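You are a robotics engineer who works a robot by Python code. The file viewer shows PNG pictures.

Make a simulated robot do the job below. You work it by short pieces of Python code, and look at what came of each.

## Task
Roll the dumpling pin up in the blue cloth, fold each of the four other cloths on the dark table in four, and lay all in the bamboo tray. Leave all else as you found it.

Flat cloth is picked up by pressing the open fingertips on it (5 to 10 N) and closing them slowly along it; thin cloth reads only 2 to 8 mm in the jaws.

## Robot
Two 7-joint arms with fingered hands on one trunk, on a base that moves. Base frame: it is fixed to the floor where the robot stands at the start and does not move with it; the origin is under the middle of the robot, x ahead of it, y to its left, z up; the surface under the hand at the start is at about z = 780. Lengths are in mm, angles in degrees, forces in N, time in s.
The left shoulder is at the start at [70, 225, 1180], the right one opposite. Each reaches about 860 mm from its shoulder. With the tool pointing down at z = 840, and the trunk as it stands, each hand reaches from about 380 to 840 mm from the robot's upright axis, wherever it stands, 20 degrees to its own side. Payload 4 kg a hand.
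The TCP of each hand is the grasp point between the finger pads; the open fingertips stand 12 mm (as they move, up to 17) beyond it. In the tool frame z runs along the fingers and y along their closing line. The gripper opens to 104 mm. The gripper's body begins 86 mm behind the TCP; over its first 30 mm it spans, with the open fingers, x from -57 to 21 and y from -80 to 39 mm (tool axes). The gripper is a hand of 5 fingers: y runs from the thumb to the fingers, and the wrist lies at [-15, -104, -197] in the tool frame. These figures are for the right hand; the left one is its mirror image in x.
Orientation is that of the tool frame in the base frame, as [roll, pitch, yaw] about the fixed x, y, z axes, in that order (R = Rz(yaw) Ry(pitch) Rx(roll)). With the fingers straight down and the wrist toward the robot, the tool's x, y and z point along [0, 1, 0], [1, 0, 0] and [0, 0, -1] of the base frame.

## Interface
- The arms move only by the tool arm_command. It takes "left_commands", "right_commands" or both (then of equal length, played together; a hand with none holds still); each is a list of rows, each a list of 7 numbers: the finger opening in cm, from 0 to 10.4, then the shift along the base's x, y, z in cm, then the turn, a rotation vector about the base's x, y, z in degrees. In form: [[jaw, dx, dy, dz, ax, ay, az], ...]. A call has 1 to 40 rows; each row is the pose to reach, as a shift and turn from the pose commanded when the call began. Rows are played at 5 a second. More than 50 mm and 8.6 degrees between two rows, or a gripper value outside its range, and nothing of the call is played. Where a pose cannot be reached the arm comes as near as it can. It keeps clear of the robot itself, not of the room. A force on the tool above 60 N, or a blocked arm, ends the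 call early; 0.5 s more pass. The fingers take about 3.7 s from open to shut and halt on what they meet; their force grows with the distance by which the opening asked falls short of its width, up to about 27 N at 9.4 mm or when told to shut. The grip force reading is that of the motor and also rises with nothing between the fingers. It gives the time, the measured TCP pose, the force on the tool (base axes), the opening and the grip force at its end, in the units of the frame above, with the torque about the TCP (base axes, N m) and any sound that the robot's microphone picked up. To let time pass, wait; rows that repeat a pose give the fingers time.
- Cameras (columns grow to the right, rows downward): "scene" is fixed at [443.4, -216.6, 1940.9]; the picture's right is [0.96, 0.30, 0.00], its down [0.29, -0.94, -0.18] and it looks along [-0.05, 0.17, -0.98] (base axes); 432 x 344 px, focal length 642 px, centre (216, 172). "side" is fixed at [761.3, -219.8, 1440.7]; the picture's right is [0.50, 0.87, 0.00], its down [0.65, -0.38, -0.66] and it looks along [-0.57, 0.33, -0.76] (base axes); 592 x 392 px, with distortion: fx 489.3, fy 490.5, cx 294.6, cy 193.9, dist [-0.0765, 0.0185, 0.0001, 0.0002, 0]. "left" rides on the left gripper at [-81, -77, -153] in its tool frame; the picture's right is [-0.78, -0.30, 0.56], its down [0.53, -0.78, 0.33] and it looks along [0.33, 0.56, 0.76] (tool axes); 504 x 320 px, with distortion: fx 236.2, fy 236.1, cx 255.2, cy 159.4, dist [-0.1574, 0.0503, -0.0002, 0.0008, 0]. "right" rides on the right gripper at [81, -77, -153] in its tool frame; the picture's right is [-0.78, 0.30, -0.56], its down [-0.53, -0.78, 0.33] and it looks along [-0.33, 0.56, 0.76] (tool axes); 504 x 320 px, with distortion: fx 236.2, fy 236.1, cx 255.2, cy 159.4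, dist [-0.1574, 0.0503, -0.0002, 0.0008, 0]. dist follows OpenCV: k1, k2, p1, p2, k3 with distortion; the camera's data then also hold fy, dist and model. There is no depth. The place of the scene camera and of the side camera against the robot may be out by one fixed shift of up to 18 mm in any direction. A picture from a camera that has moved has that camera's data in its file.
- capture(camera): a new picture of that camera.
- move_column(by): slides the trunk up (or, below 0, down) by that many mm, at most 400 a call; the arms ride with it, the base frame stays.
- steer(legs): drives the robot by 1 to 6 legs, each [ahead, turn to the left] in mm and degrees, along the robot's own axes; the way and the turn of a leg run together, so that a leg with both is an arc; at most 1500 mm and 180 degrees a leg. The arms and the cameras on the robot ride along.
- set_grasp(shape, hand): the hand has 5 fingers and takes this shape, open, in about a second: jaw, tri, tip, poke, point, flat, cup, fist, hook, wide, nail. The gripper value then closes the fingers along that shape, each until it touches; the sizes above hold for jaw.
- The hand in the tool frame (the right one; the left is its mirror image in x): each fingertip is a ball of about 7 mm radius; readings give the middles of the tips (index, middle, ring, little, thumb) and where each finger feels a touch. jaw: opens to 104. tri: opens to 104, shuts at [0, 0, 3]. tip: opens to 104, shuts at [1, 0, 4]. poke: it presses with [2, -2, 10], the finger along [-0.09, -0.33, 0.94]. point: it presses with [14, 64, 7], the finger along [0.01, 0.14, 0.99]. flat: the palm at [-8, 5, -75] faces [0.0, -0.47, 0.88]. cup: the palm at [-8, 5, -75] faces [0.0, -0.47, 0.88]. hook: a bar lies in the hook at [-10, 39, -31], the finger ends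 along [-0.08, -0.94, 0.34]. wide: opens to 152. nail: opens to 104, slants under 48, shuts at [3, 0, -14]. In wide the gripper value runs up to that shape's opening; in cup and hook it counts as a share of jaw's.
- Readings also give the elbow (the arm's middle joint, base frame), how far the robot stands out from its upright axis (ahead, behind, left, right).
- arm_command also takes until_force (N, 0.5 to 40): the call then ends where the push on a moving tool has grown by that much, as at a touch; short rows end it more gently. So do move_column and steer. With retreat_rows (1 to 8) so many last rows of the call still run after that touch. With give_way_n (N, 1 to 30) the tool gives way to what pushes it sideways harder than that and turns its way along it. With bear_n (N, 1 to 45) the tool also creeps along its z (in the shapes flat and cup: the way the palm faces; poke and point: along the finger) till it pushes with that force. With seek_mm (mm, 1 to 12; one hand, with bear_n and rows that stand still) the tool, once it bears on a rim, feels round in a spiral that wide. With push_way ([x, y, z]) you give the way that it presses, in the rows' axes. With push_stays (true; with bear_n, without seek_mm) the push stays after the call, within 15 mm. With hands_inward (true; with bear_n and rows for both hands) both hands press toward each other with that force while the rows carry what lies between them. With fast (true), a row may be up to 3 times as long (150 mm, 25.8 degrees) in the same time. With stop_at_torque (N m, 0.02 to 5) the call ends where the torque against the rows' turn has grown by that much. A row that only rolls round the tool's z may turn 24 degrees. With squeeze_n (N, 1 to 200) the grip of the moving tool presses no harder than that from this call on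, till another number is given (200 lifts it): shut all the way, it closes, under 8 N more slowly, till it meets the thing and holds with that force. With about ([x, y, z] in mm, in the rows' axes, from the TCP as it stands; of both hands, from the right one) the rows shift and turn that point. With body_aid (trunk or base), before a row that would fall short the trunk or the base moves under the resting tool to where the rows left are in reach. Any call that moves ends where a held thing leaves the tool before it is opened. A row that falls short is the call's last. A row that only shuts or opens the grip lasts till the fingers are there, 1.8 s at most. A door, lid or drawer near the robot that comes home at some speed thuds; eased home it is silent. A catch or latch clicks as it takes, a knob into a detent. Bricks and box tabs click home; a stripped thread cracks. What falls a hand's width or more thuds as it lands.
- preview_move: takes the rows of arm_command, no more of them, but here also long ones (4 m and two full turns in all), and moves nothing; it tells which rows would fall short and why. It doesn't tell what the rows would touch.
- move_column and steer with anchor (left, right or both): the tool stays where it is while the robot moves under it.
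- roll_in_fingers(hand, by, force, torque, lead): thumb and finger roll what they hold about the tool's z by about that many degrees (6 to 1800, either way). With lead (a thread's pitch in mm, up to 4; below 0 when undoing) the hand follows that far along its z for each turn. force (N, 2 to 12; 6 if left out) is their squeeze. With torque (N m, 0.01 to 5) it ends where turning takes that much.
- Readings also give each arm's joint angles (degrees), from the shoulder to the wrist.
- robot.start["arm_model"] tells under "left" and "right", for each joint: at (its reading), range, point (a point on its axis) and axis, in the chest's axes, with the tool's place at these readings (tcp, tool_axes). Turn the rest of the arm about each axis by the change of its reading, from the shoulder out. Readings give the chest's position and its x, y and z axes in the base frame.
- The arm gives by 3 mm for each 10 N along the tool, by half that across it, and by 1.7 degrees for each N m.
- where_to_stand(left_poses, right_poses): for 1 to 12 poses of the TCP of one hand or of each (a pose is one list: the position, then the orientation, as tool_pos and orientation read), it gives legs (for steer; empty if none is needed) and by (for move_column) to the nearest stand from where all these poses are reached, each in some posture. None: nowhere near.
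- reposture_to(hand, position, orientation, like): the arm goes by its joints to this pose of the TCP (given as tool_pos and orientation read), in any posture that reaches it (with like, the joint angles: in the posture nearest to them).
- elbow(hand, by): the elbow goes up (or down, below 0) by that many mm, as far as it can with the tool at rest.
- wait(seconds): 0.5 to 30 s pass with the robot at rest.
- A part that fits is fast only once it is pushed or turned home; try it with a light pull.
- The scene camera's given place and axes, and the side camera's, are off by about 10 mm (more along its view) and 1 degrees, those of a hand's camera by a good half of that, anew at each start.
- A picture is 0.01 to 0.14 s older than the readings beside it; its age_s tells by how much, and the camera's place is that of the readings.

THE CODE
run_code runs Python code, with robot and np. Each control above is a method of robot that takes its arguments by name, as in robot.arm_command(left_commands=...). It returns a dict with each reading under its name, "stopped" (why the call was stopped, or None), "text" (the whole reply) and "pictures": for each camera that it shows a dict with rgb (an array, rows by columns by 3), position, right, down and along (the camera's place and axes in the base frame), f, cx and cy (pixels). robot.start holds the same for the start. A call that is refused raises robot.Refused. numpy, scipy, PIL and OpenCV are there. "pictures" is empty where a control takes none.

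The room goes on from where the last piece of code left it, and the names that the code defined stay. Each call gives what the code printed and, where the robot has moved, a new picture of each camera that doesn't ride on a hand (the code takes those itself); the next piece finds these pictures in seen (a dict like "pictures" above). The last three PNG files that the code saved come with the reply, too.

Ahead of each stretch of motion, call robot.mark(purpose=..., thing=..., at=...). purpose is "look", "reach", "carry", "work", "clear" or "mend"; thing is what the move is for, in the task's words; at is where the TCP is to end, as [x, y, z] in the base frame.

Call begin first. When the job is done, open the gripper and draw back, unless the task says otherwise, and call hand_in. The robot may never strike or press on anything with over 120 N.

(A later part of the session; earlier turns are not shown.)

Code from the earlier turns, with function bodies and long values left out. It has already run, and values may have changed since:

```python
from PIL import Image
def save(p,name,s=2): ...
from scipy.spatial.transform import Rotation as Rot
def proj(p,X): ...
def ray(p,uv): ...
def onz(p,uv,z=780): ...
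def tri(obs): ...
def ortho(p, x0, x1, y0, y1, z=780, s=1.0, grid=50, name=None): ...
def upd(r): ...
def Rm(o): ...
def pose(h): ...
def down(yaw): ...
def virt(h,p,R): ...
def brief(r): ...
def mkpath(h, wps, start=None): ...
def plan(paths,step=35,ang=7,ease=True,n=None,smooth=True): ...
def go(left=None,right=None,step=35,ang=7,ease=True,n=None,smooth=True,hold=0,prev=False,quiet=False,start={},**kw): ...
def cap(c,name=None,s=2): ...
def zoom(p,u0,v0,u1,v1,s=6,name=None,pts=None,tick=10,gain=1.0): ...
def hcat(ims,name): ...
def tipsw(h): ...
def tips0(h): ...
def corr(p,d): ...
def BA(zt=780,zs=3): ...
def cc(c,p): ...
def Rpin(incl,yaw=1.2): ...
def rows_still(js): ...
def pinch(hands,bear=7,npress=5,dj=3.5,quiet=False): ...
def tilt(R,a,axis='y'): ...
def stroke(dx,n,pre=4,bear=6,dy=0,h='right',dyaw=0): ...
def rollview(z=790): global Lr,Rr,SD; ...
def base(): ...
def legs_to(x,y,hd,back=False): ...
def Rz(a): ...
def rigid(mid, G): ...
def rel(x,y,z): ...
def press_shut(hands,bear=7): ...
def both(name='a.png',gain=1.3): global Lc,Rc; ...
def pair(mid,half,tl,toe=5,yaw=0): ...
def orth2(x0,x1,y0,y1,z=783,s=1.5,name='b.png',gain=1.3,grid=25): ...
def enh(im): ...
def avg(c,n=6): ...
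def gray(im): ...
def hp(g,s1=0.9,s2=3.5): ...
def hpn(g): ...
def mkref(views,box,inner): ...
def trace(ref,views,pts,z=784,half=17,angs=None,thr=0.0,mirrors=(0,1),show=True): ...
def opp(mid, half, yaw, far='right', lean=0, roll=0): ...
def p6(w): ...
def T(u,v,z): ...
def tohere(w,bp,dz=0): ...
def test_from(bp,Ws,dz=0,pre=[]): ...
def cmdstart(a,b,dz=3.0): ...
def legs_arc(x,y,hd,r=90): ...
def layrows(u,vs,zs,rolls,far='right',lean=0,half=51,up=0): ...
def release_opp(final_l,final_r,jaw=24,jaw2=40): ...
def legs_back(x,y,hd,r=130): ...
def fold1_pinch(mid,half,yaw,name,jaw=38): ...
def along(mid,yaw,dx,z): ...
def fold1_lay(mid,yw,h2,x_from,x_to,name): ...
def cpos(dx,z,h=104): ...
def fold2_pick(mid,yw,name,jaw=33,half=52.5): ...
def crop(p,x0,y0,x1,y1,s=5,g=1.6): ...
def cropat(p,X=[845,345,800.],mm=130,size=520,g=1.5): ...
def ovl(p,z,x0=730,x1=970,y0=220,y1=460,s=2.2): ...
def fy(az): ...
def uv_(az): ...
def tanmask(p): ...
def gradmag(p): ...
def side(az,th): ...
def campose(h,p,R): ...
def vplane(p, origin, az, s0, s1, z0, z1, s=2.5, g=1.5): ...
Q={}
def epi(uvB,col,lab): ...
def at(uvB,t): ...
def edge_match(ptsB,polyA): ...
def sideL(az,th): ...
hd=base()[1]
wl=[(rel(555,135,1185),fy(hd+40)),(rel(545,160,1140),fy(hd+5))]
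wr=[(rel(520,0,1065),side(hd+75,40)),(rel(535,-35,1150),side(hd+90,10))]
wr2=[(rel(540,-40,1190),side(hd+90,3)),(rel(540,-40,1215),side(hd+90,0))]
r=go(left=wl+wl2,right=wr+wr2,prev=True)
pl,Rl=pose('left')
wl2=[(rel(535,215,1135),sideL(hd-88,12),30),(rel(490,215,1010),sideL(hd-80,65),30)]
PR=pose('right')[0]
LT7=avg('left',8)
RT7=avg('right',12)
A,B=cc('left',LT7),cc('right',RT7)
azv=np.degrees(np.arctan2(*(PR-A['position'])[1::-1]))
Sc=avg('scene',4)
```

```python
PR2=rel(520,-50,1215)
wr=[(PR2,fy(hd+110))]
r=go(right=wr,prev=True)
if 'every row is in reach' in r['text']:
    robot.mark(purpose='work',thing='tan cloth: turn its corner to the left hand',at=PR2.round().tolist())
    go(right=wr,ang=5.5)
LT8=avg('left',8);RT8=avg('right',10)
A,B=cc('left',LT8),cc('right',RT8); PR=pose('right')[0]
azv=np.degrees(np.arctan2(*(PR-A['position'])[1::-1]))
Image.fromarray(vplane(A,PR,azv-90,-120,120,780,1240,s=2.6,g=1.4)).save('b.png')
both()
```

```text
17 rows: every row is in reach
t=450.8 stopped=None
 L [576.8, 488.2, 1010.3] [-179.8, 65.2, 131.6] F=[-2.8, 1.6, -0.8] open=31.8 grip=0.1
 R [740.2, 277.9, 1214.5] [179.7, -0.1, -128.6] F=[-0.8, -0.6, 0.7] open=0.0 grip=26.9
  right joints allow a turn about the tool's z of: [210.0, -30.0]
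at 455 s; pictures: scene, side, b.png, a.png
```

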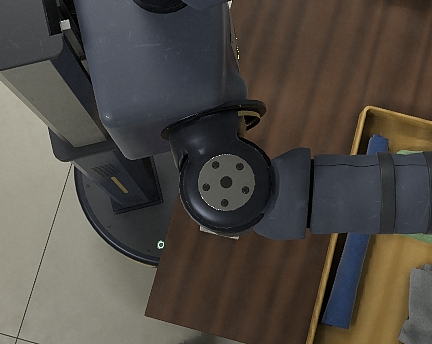

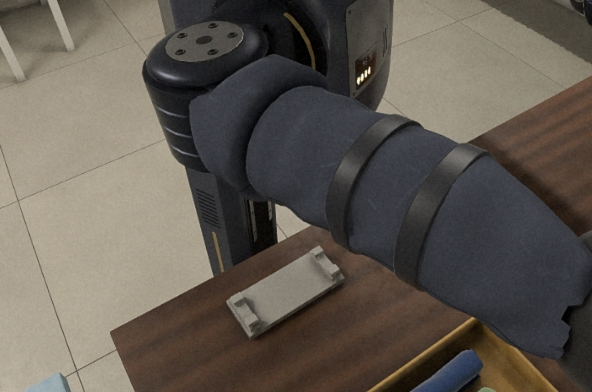

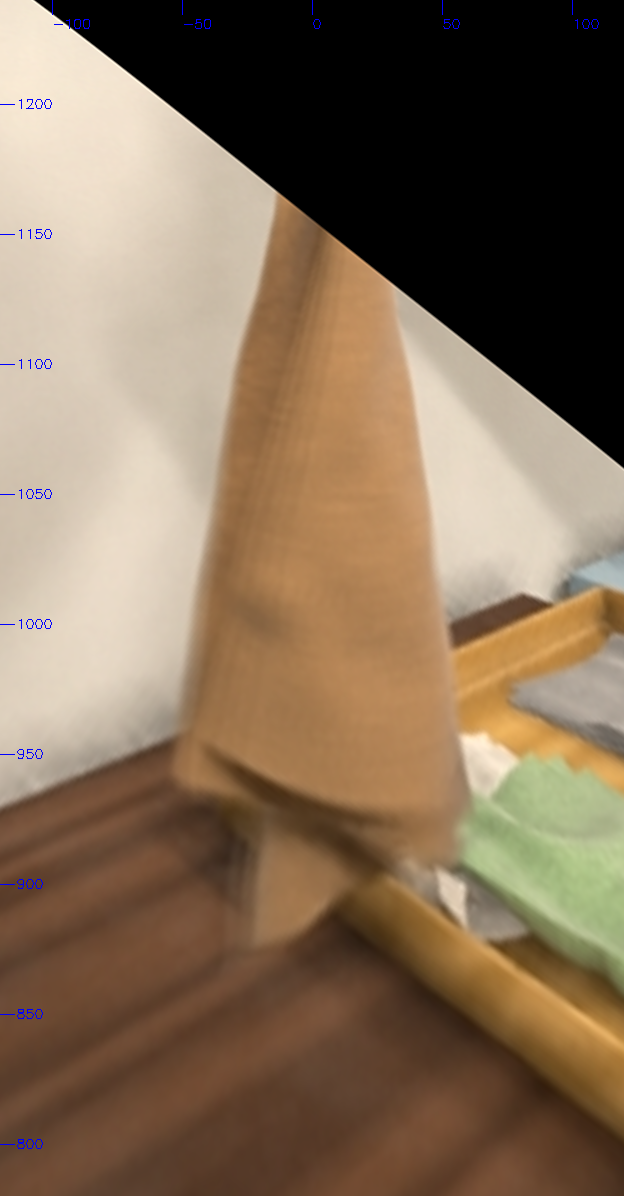

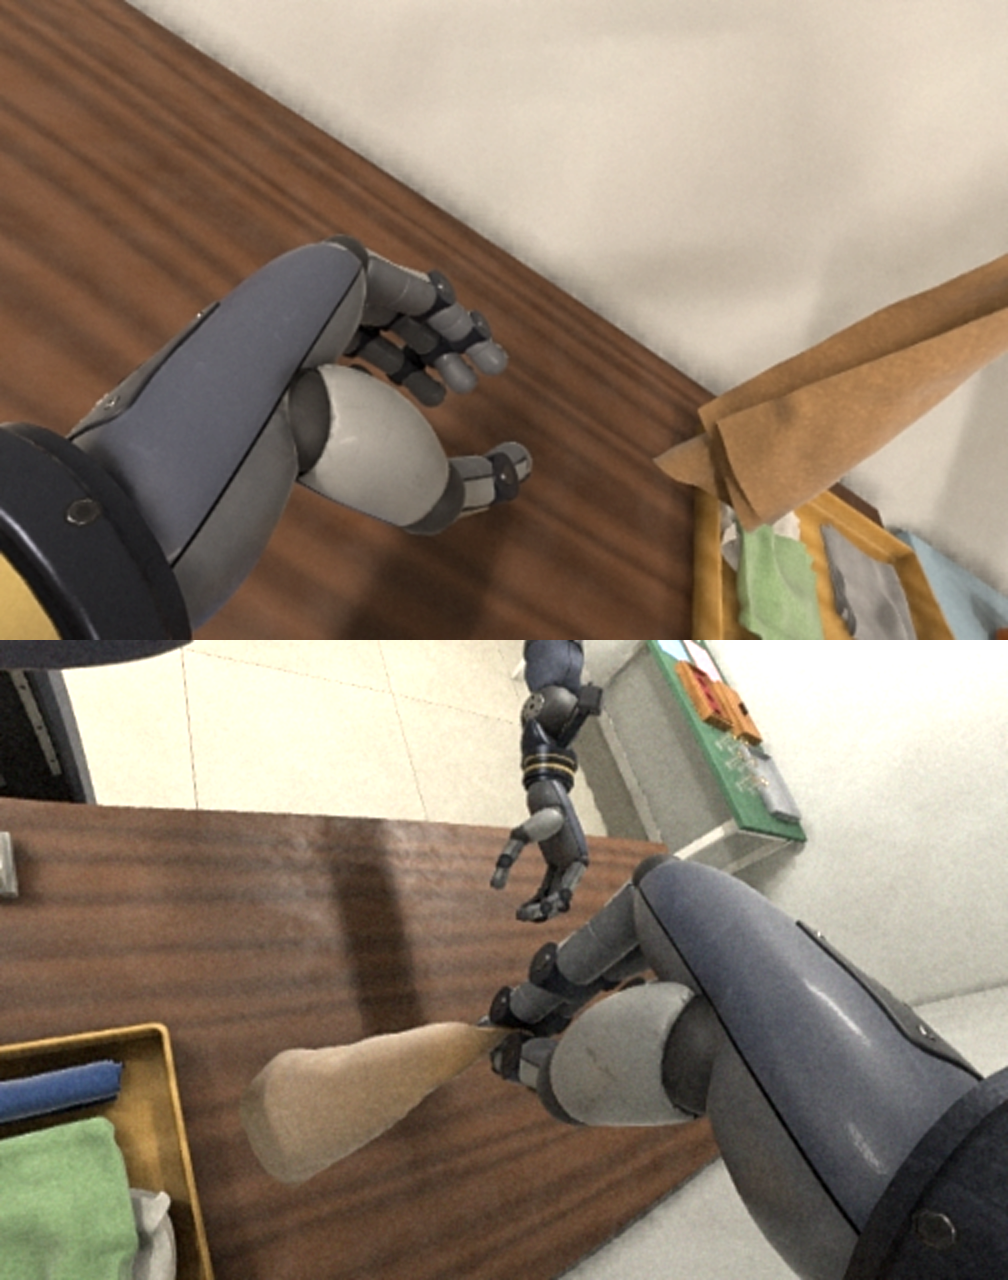

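```python
import time
a1=cap('left'); time.sleep(1); a2=cap('left'); print(np.abs(np.asarray(a1['rgb']).astype(float)-np.asarray(a2['rgb']))[180:280,310:420].mean())
LT8=avg('left',10);RT8=avg('right',10)
A,B=cc('left',LT8),cc('right',RT8)
Image.fromarray(vplane(A,PR,azv-90,-120,120,830,1200,s=3.6,g=1.5)).save('a.png')
zoom(LT8,315,170,435,275,s=9,name='b.png',gain=1.6)
zoom(RT8,110,175,275,285,s=8,name='c.png',gain=1.5)
print(A['position'],B['position'],PR)
```

```text
1.2471515151515151
[ 450.14380136  511.82153451 1155.32745295] [ 751.08681566  172.36651152 1362.38062872] [ 740.2  277.9 1214.5]
at 455 s; pictures: a.png, b.png, c.png
```

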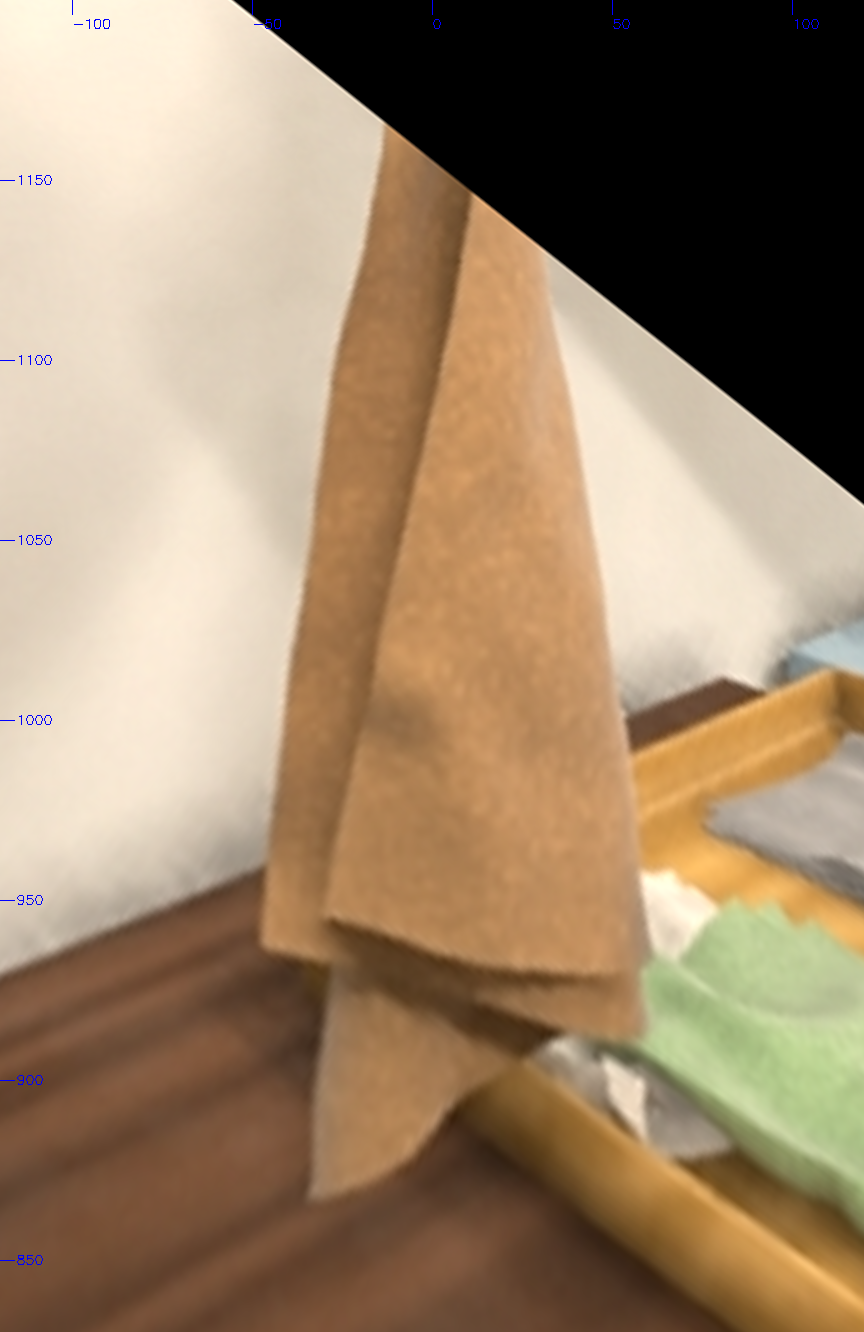

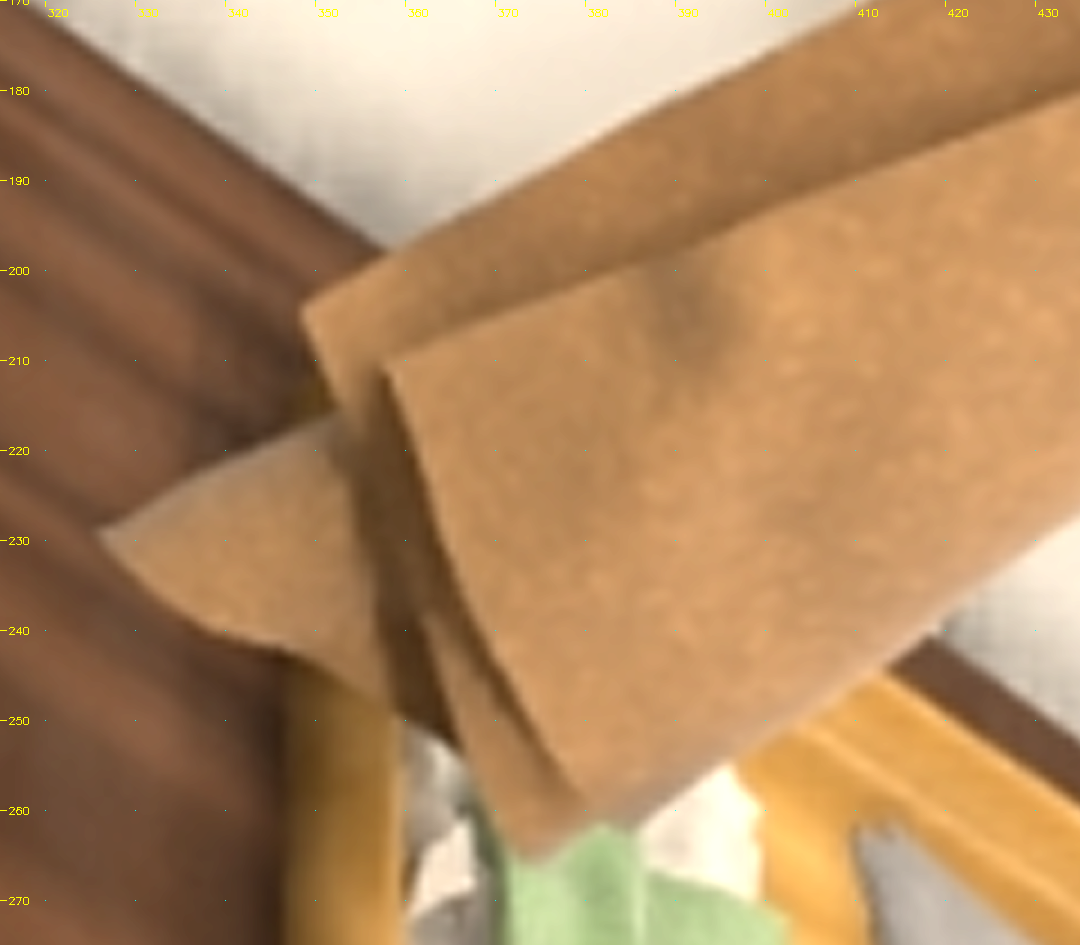

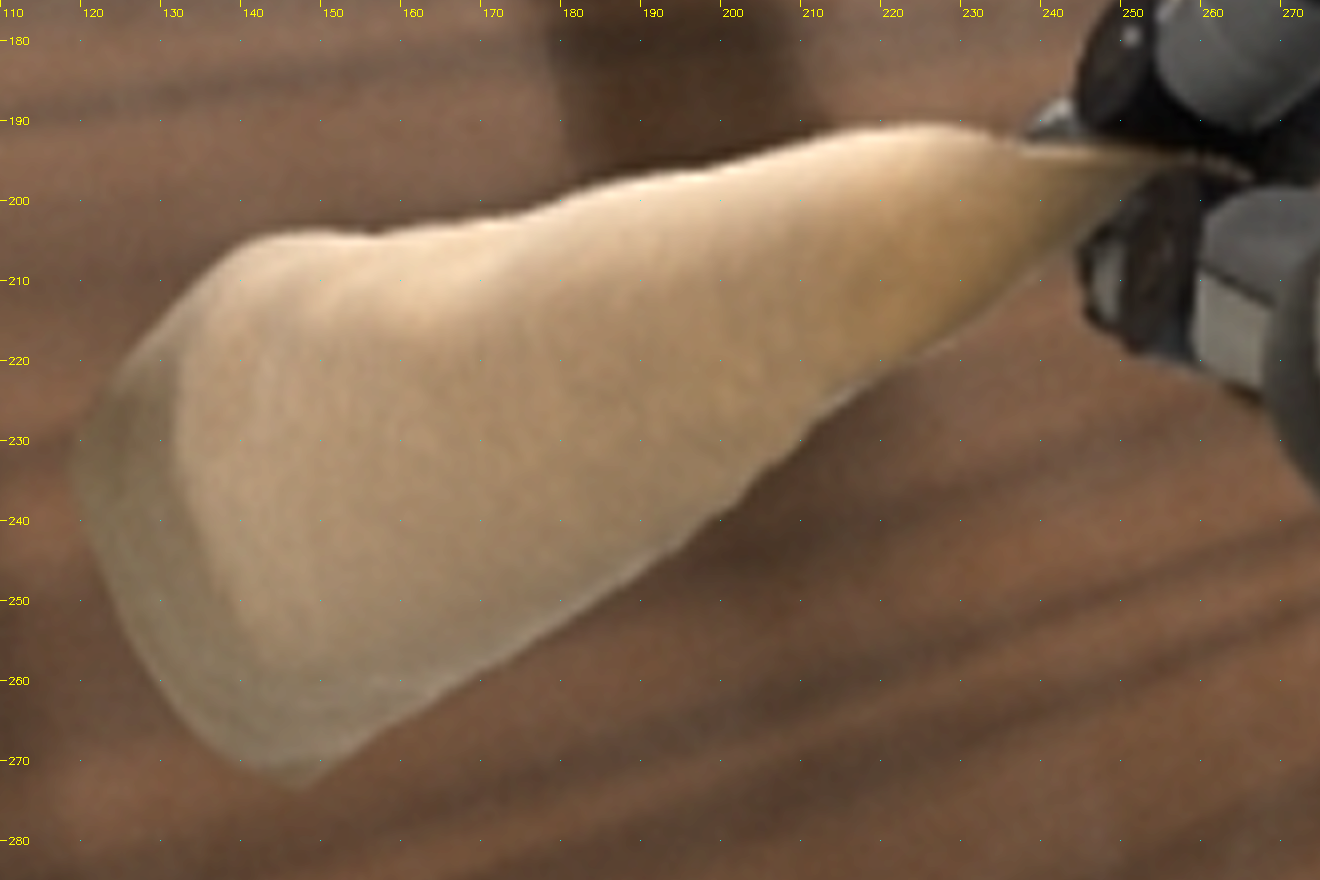

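```python
for ah in (520,440):
  for azr in (-115,-135,-155):
    for th in (35,55):
        g=rel(ah+15,-15,950); R=sideL(hd+azr,th); zd=R.apply([0,0,1])
        print(ah,azr,th,end=' ')
        r=robot.preview_move(**{h+'_commands':np.round(x,3).tolist() for h,x in plan({'left':mkpath('left',[(g-70*zd+[0,0,10],R,26),(g,R,26)]),'right':mkpath('right',[(rel(ah,-50,1215),None),(rel(ah,-50,1215),None)])}).items()})
        print(r['text'].split('\n')[0][:230])
for t in (30,55):
    R=fy(hd+100)*Rot.from_euler('y',-t,degrees=True)
    print(t,R.apply([0,0,1]).round(2),end=' '); go(right=[(rel(540,-50,1215),R)],prev=True)
```

```text
520 -115 35 every row is in reach
520 -115 55 every row is in reach
520 -135 35 every row is in reach
520 -135 55 every row is in reach
520 -155 35 every row is in reach
520 -155 55 every row is in reach
440 -115 35 every row is in reach
440 -115 55 every row is in reach
440 -135 35 every row is in reach
440 -135 55 every row is in reach
440 -155 35 every row is in reach
440 -155 55 every row is in reach
30 [ 0.38  0.33 -0.87] 6 rows: every row is in reach
55 [ 0.62  0.54 -0.57] 9 rows: every row is in reach
at 455 s; pictures: scene, side
```

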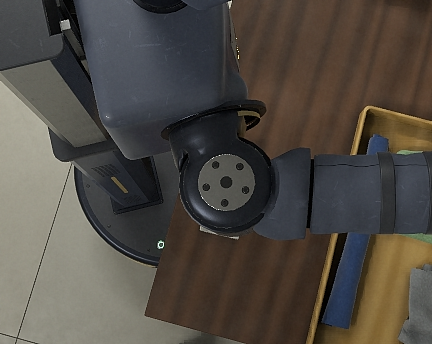

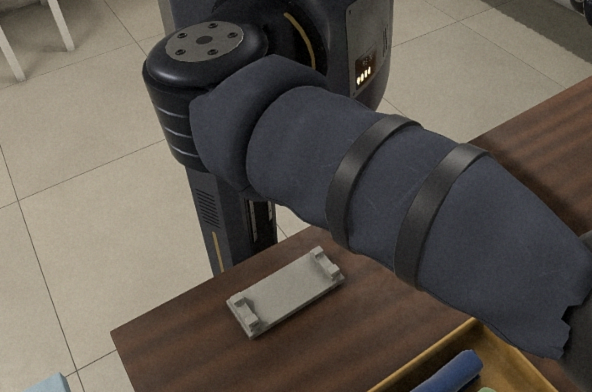

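```python
R=sideL(hd-140,48); zd=R.apply([0,0,1]); g0=np.array([762,300,948.])
pg=g0-95*zd; print(pg)
wl=[([700,440,1012],sideL(hd-112,55),26),(pg,R,24)]
r=go(left=wl,prev=True)
if 'every row is in reach' in r['text']:
    robot.mark(purpose='reach',thing='tan cloth: first corner, at its true tip',at=g0.tolist())
    go(left=wl,step=24,ang=6)
time.sleep(1)
LT9=avg('left',10); Rc=avg('right',4); Lc=LT9
both()
A2=cc('left',LT9); print(A2['position'])
azv2=np.degrees(np.arctan2(*(PR-A2['position'])[1::-1]))
Image.fromarray(vplane(A2,PR,azv2-90,-120,120,830,1200,s=3.6,g=1.5)).save('b.png')
```

```text
[ 784.62249958  366.87605852 1011.5674076 ]
10 rows: every row is in reach
t=457.4 stopped=None
 L [784.6, 366.7, 1011.6] [179.7, 48.1, 70.8] F=[-0.9, -1.2, 0.6] open=22.8 grip=0.1
 R [740.1, 277.7, 1214.7] [179.7, 0.0, -128.6] F=[0.2, 0.3, 0.8] open=0.0 grip=26.6
  left joints allow a turn about the tool's z of: [30.0, -110.0]
[ 726.23466096  444.3527451  1179.29657885]
at 459 s; pictures: scene, side, a.png, b.png
```

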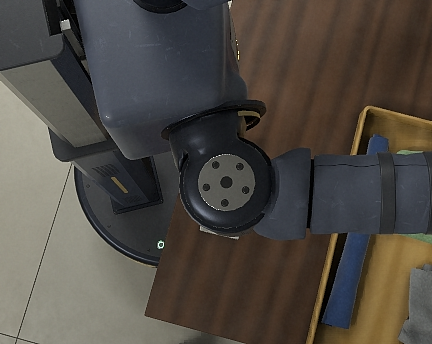

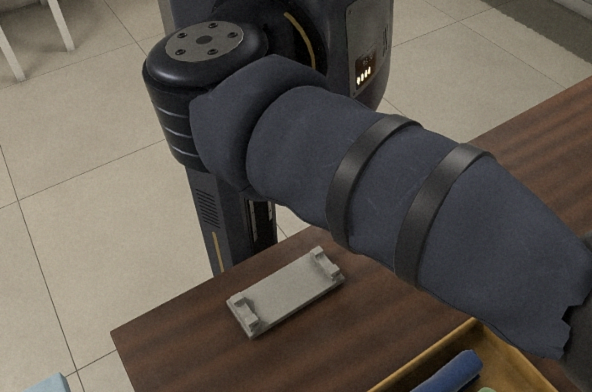

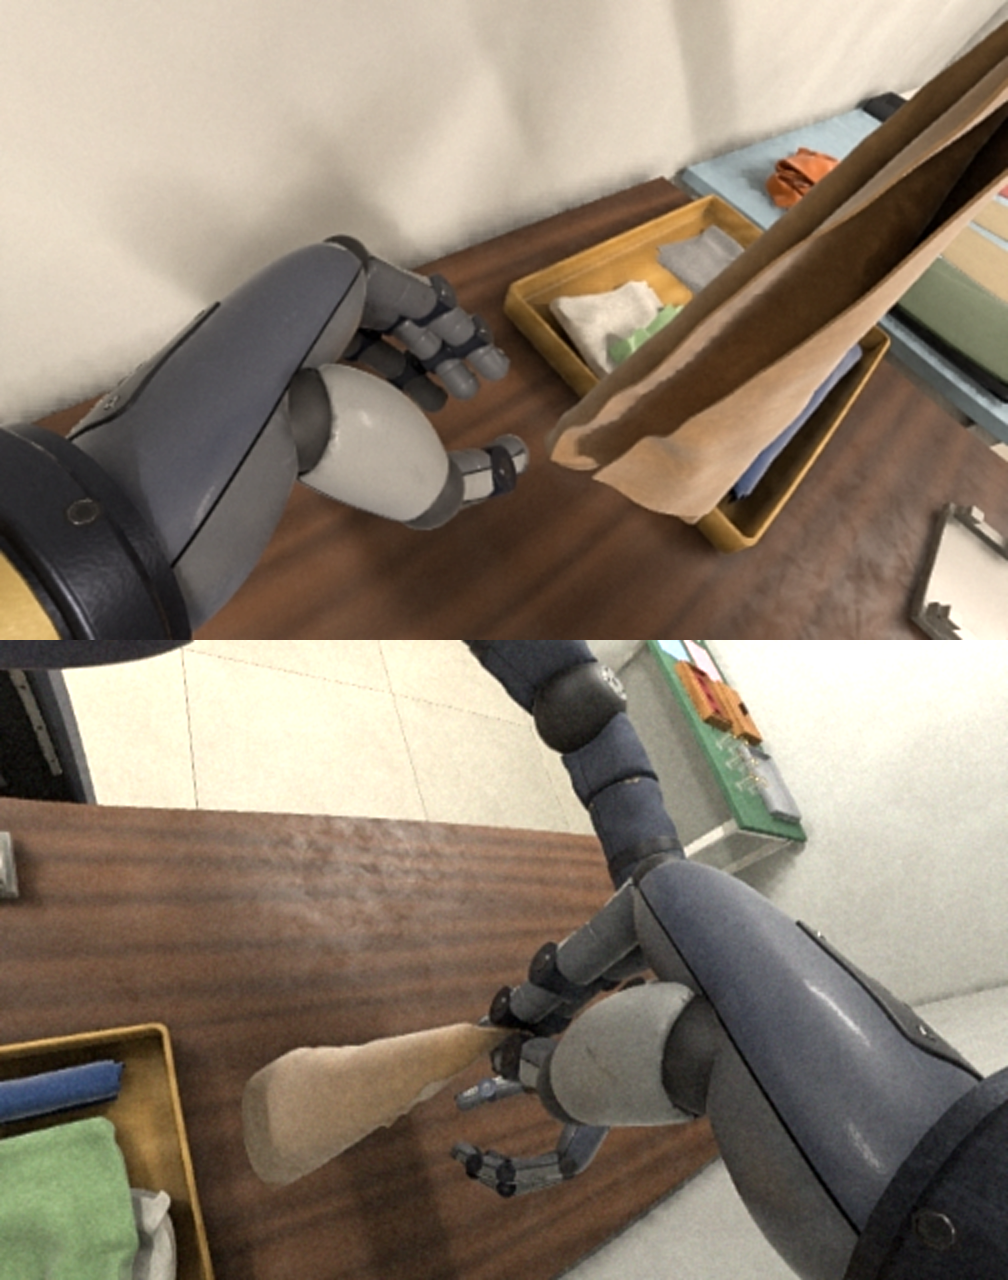

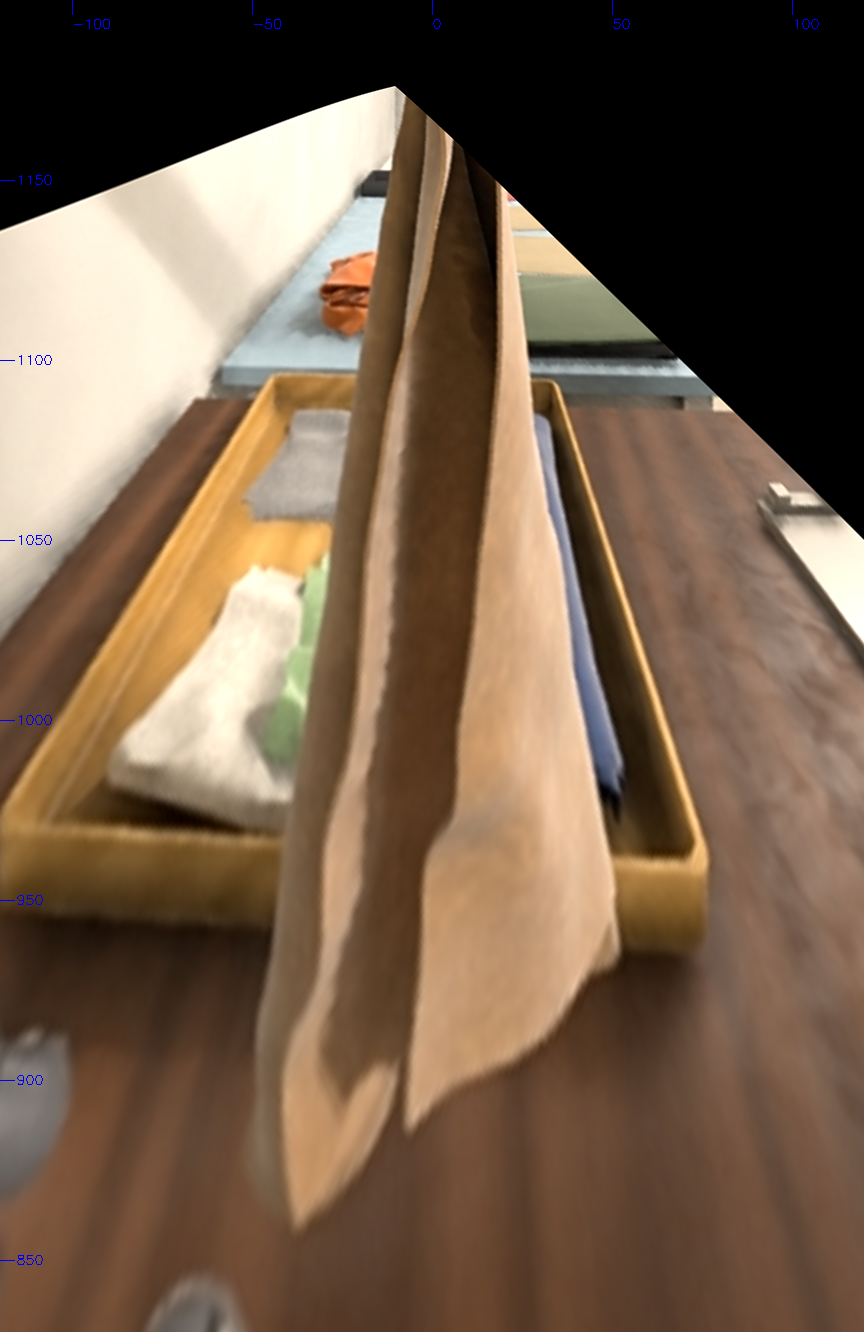

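```python
zoom(LT9,265,165,405,275,s=9,name='a.png',gain=1.5)
A,B=cc('left',LT8),cc('left',LT9)
for k,(u1,u2) in {'C0':((358,210.7),(296,238.7)),'D':((348.5,204.5),(275,230))}.items():
    X,res=tri([(A,u1),(B,u2)]); Q[k]=X; print(k,X.round(1),res,np.linalg.norm(X-PR).round())
```

```text
C0 [741.2 315.5 957. ] [array([-1.6, -0.6]), array([ 2.3, -1. ])] 260.0
D [763.6 320.7 941. ] [array([-1.3, -0.6]), array([ 1.9, -0.8])] 278.0
at 459 s; pictures: a.png
```

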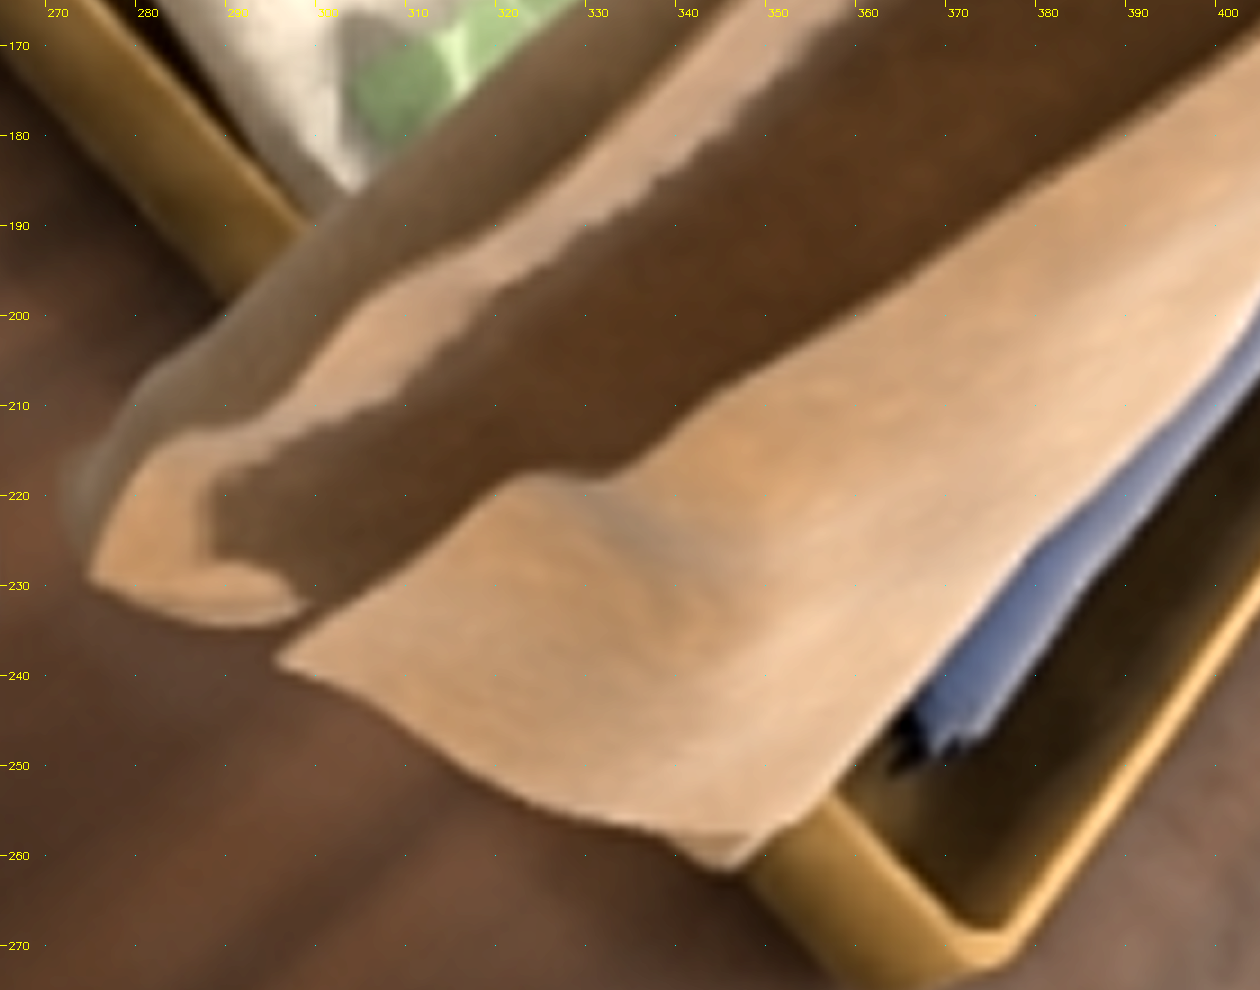

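```python
print('E edge'); edge_match([(296,238.7),(309,229),(322,218.5),(333,218.5),(345,208.5),(365,196.5)],[(358,210.7),(370,205.5),(385,200),(400,194),(415,188),(435,180)])
print('low edge'); edge_match([(305,243),(315,250),(325,255),(337,257),(348,258)],[(358,210.7),(361,220),(364,230),(369,242),(374,251),(380,260)])
print('D edge'); edge_match([(275,229),(283,215),(296,210),(307,197),(325,187)],[(348.5,204.5),(358,198),(370,191),(385,183),(410,170)])
print('D low'); edge_match([(282,233),(290,234.5),(298,232.5)],[(348.5,204.5),(352,215),(357,228),(362,238),(367,253),(374,265)])
for t in (250,262,275): print(t,at((296,238.7),t),np.linalg.norm(at((296,238.7),t)-PR).round(),proj(A,at((296,238.7),t)).round(1))
```

```text
E edge
(296, 238.7) [741.9 317.6 955.7] 3.4
(309, 229) [740.5 309.7 974.5] 0.1
(322, 218.5) [739.3 304.9 995.6] 0.0
(333, 218.5) [ 732.5  306.6 1009.8] 0.1
(345, 208.5) [ 732.   302.8 1025.7] 0.1
(365, 196.5) [ 728.4  299.9 1048.3] 0.1
low edge
(305, 243) [732.7 316.  961.9] 0.0
(315, 250) [721.2 312.3 962.4] 0.0
(325, 255) [711.1 305.7 960.4] 0.0
(337, 257) [701.3 293.  955.9] 0.1
(348, 258) [692.4 281.  953.2] 0.1
D edge
(275, 229) [765.2 321.8 939.6] 2.6
(283, 215) [769.6 313.9 959.2] 0.0
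(296, 210) [760.9 316.7 988.7] 0.1
(307, 197) [ 761.1  312.9 1010.2] 0.1
(325, 187) [ 754.3  313.  1036.6] 0.1
D low
(282, 233) [756.4 320.8 945.1] 0.1
(290, 234.5) [750.5 312.  941.2] 0.0
(298, 232.5) [747.8 297.5 933.1] 0.0
250 [741.5 321.3 962.2] 256.0 [356.1 206.3]
262 [742.2 315.4 951.8] 265.0 [354.1 211.3]
275 [743.  309.  940.5] 276.0 [352.  216.4]
at 459 s; pictures: none, as the robot has not moved
```

```python
R=sideL(241,55); zd=R.apply([0,0,1]); print(zd,R.apply([0,1,0]))
g=np.array([728,311,975.])-3*zd
wl=[(g-34*zd,R,27)]
go(left=wl,step=16)
time.sleep(1)
LT10=avg('left',8); Rc=avg('right',4)
A3=cc('left',LT10)
tips=np.array([[-6,20.5,4],[11,20.5,4],[0,-21,3],[0,0,3]])
pts=proj(A3,g+R.apply(tips)); print(pts.round(1))
for k in ('C0','D'): print(k,proj(A3,Q[k]).round(1))
zoom(LT10,210,130,380,280,s=7,name='a.png',gain=1.5,pts=pts)
```

```text
[-0.39713279 -0.71644652 -0.57357644] [ 0.87461971 -0.48480962  0.        ]
t=459.8 stopped=None
 L [742.8, 338.0, 996.3] [-179.8, 55.0, 61.5] F=[0.0, -0.3, 0.4] open=27.3 grip=0.0
 R [740.3, 277.6, 1214.6] [179.7, 0.0, -128.6] F=[1.4, -0.1, 1.5] open=0.0 grip=26.8
  left joints allow a turn about the tool's z of: [30.0, -120.0]
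[[266.3 189.3]
 [252.7 197.5]
 [275.1 231.3]
 [267.6 210.6]]
C0 [248.9 211.9]
D [226.5 206.2]
at 460 s; pictures: scene, side, a.png
```

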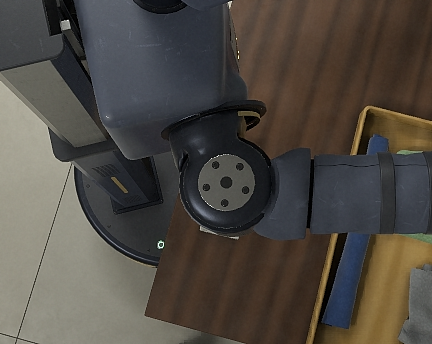

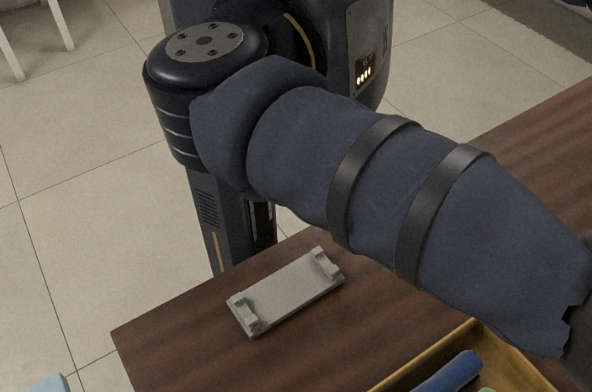

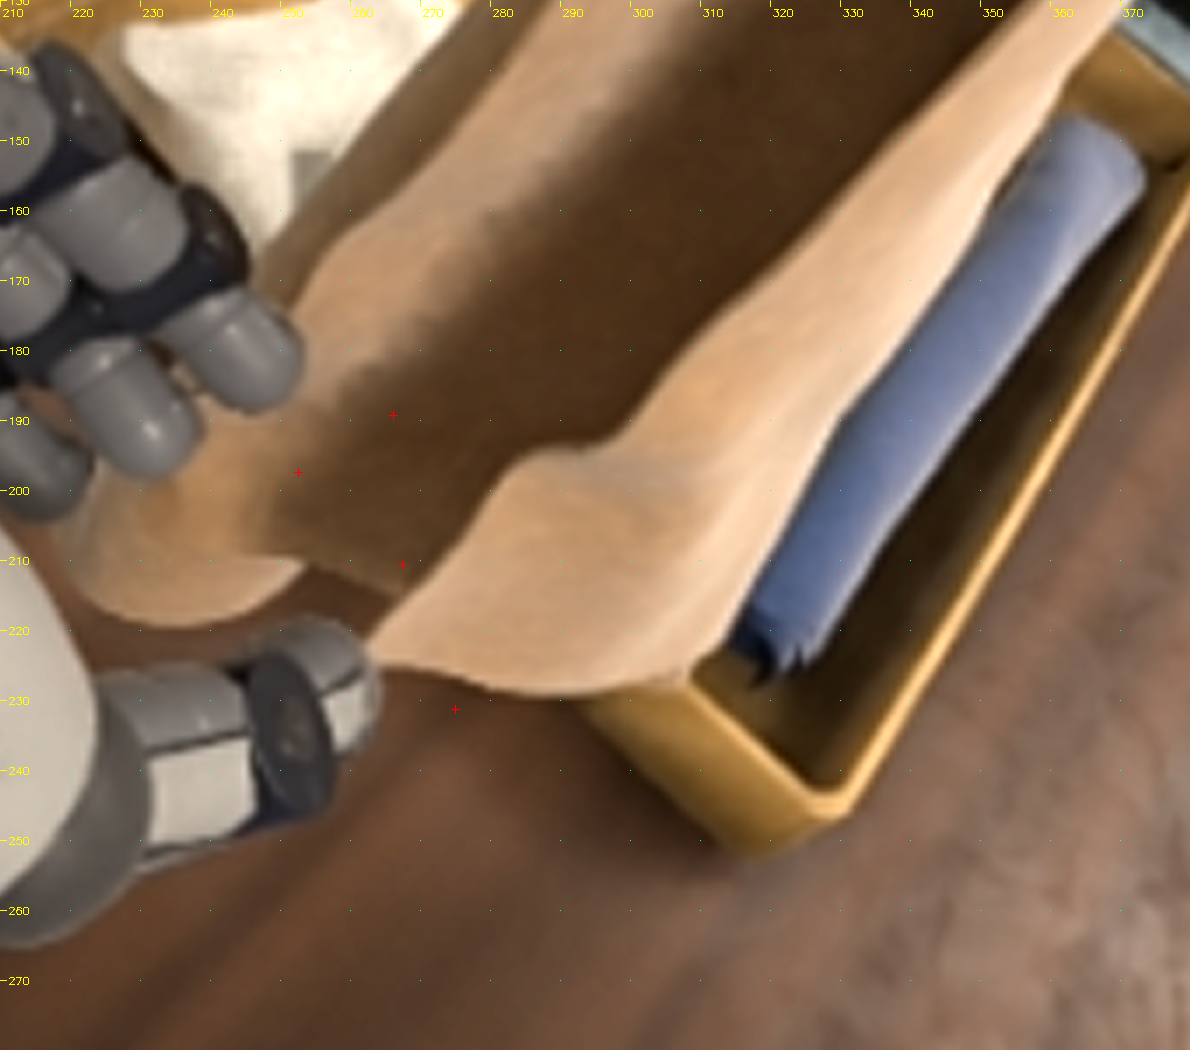

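```python
time.sleep(1.5)
LT11=avg('left',8); RT11=avg('right',10)
print(np.abs(np.asarray(LT11['rgb']).astype(float)-np.asarray(LT10['rgb']))[180:240,255:330].mean())
A3=cc('left',LT11); B3=cc('right',RT11)
B=A3
for t in range(190,250,8):
    X=at((261,224),t); print(t,X,np.linalg.norm(X-PR).round(),proj(B3,X).round(1))
zoom(LT11,210,130,380,280,s=6,name='a.png',gain=1.5)
zoom(RT11,110,170,300,300,s=6,name='b.png',gain=1.5)
```

```text
3.8282962962962963
190 [721.2 340.4 997. ] 227.0 [206.9 210.2]
198 [721.7 336.1 990.3] 232.0 [203.1 211.6]
206 [722.2 331.9 983.5] 238.0 [199.4 213. ]
214 [722.8 327.6 976.8] 243.0 [195.7 214.4]
222 [723.3 323.3 970. ] 249.0 [192.  215.8]
230 [723.8 319.1 963.3] 255.0 [188.5 217.1]
238 [724.4 314.8 956.6] 261.0 [185.  218.4]
246 [724.9 310.5 949.8] 267.0 [181.5 219.7]
at 460 s; pictures: a.png, b.png
```

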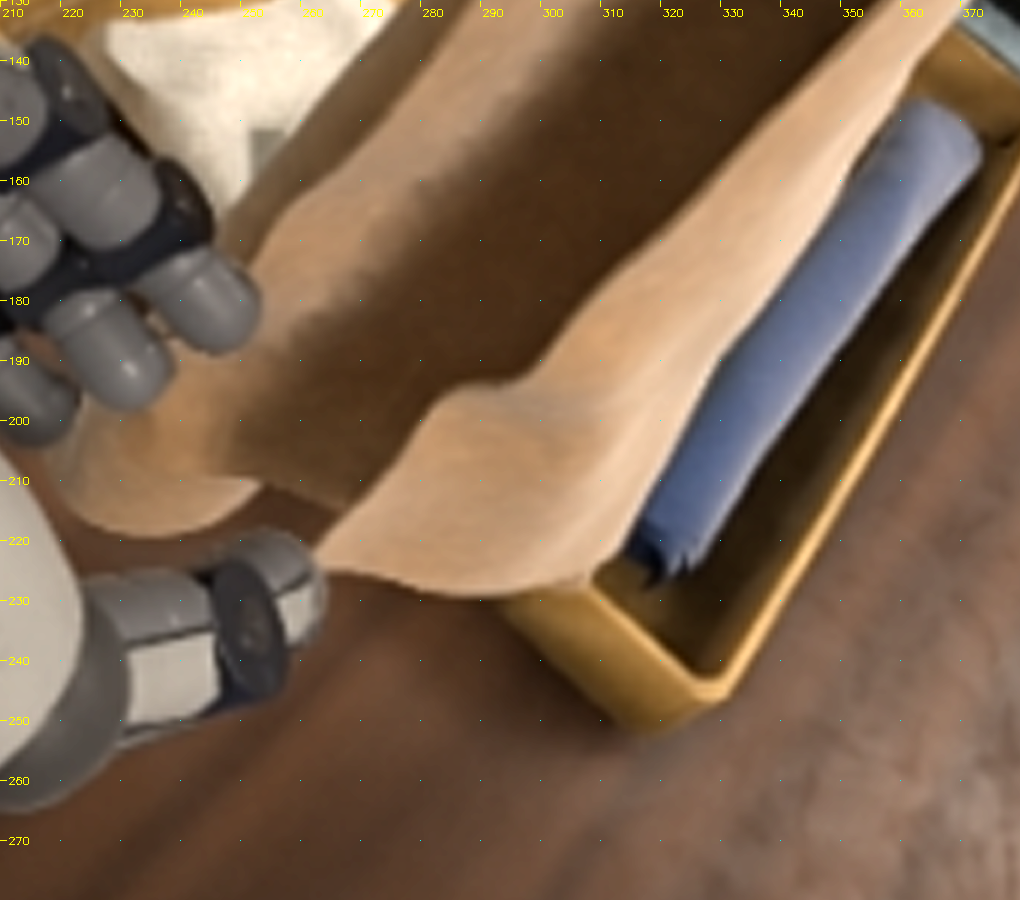

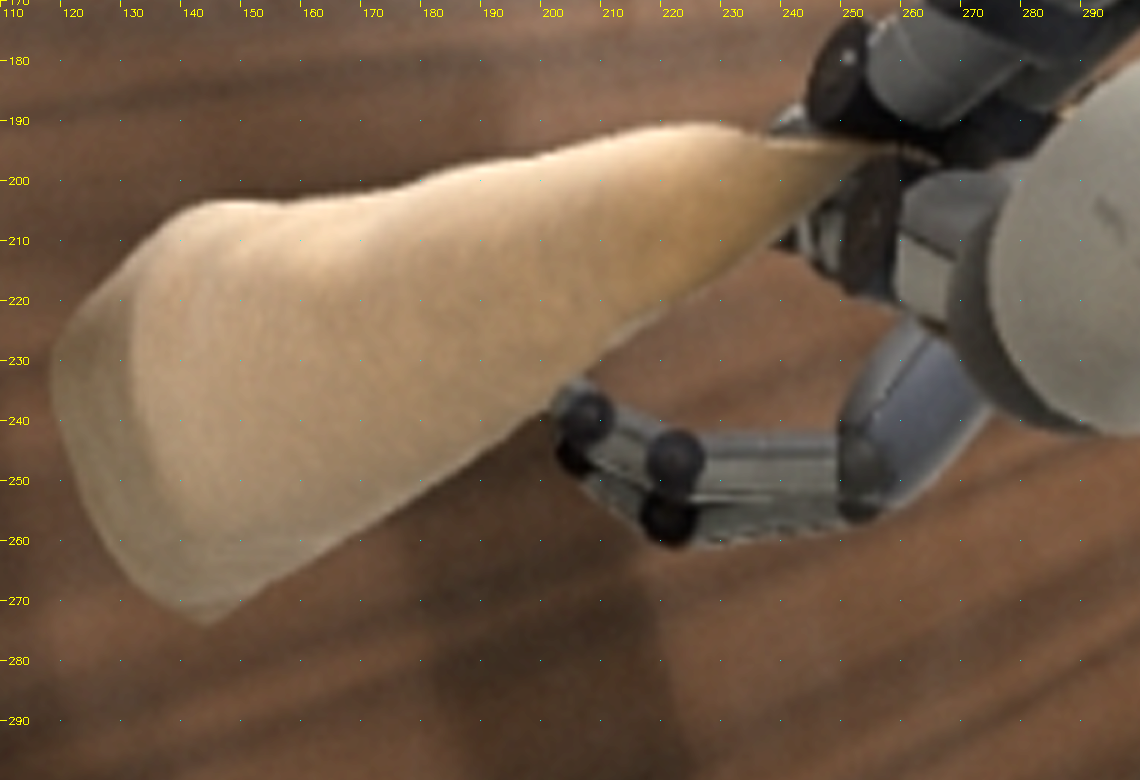

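```python
print(tri([(A2,(296,238.7)),(A3,(261,224))]), tri([(A2,(322,218.5)),(A3,(284,196.5))]),tri([(A2,(333,218.5)),(A3,(297,193.5))]))
for uv,z in [((261,224),957),((275,227),962),((290,229),961),((306,227),954),((274,209),975),((284,196.5),995),((297,193.5),1010),((310,178),1026)]:
    print(uv,onz(A3,uv,z)[0].round(1))
for uv,z in [((219,207),940),((235,219),944),((253,211),936),((258,166),1000)]:
    print('D',uv,onz(A3,uv,z)[0].round(1))
print(pose('left')[0])
```

```text
(array([732.45595034, 321.72745029, 965.40878078]), [array([6.6, 6.4]), array([-7.4, -5.9])]) (array([735.04840914, 278.97816606, 965.29380919]), [array([5.7, 3.2]), array([-6. , -2.7])]) (array([ 725.59458696,  302.44759132, 1007.72859459]), [array([7.1, 4.7]), array([-7.6, -4.1])])
(261, 224) [724.3 315.1 957. ]
(275, 227) [712.7 309.1 962. ]
(290, 229) [700.9 297.3 961. ]
(306, 227) [689.8 275.3 954. ]
(274, 209) [725.1 304.3 975. ]
(284, 196.5) [725.5 301.5 995. ]
(297, 193.5) [ 718.5  302.  1010. ]
(310, 178) [ 719.2  294.3 1026. ]
D (219, 207) [767.9 327.3 940. ]
D (235, 219) [746.7 325.2 944. ]
D (253, 211) [742.5 297.5 936. ]
D (258, 166) [ 761.6  301.4 1000. ]
[742.8 338.  996.3]
at 460 s; pictures: none, as the robot has not moved
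```

```python
R=sideL(238,58); zd=R.apply([0,0,1])
g=np.array([714,300,975.])-3*zd
robot.mark(purpose='reach',thing='tan cloth: first corner, at its true tip',at=g.round().tolist())
go(left=[(g,R,27)],step=12)
time.sleep(.7)
Lc=avg('left',4); Rc=avg('right',4)
A4=cc('left',Lc)
pts=proj(A4,pose('left')[0]+R.apply([[0,0,3]]))
zoom(Lc,200,130,350,270,s=7,name='a.png',gain=1.5,pts=pts)
zoom(Rc,110,170,300,300,s=6,name='b.png',gain=1.5)
```

```text
t=461.8 stopped=None
 L [714.9, 301.8, 976.0] [180.0, 57.7, 57.7] F=[1.1, -1.3, 0.8] open=27.3 grip=0.1
 R [740.3, 277.6, 1214.6] [179.7, 0.0, -128.6] F=[0.4, 0.2, 0.8] open=0.0 grip=27.0
  left joints allow a turn about the tool's z of: [50.0, -130.0]
at 463 s; pictures: scene, side, a.png, b.png
```

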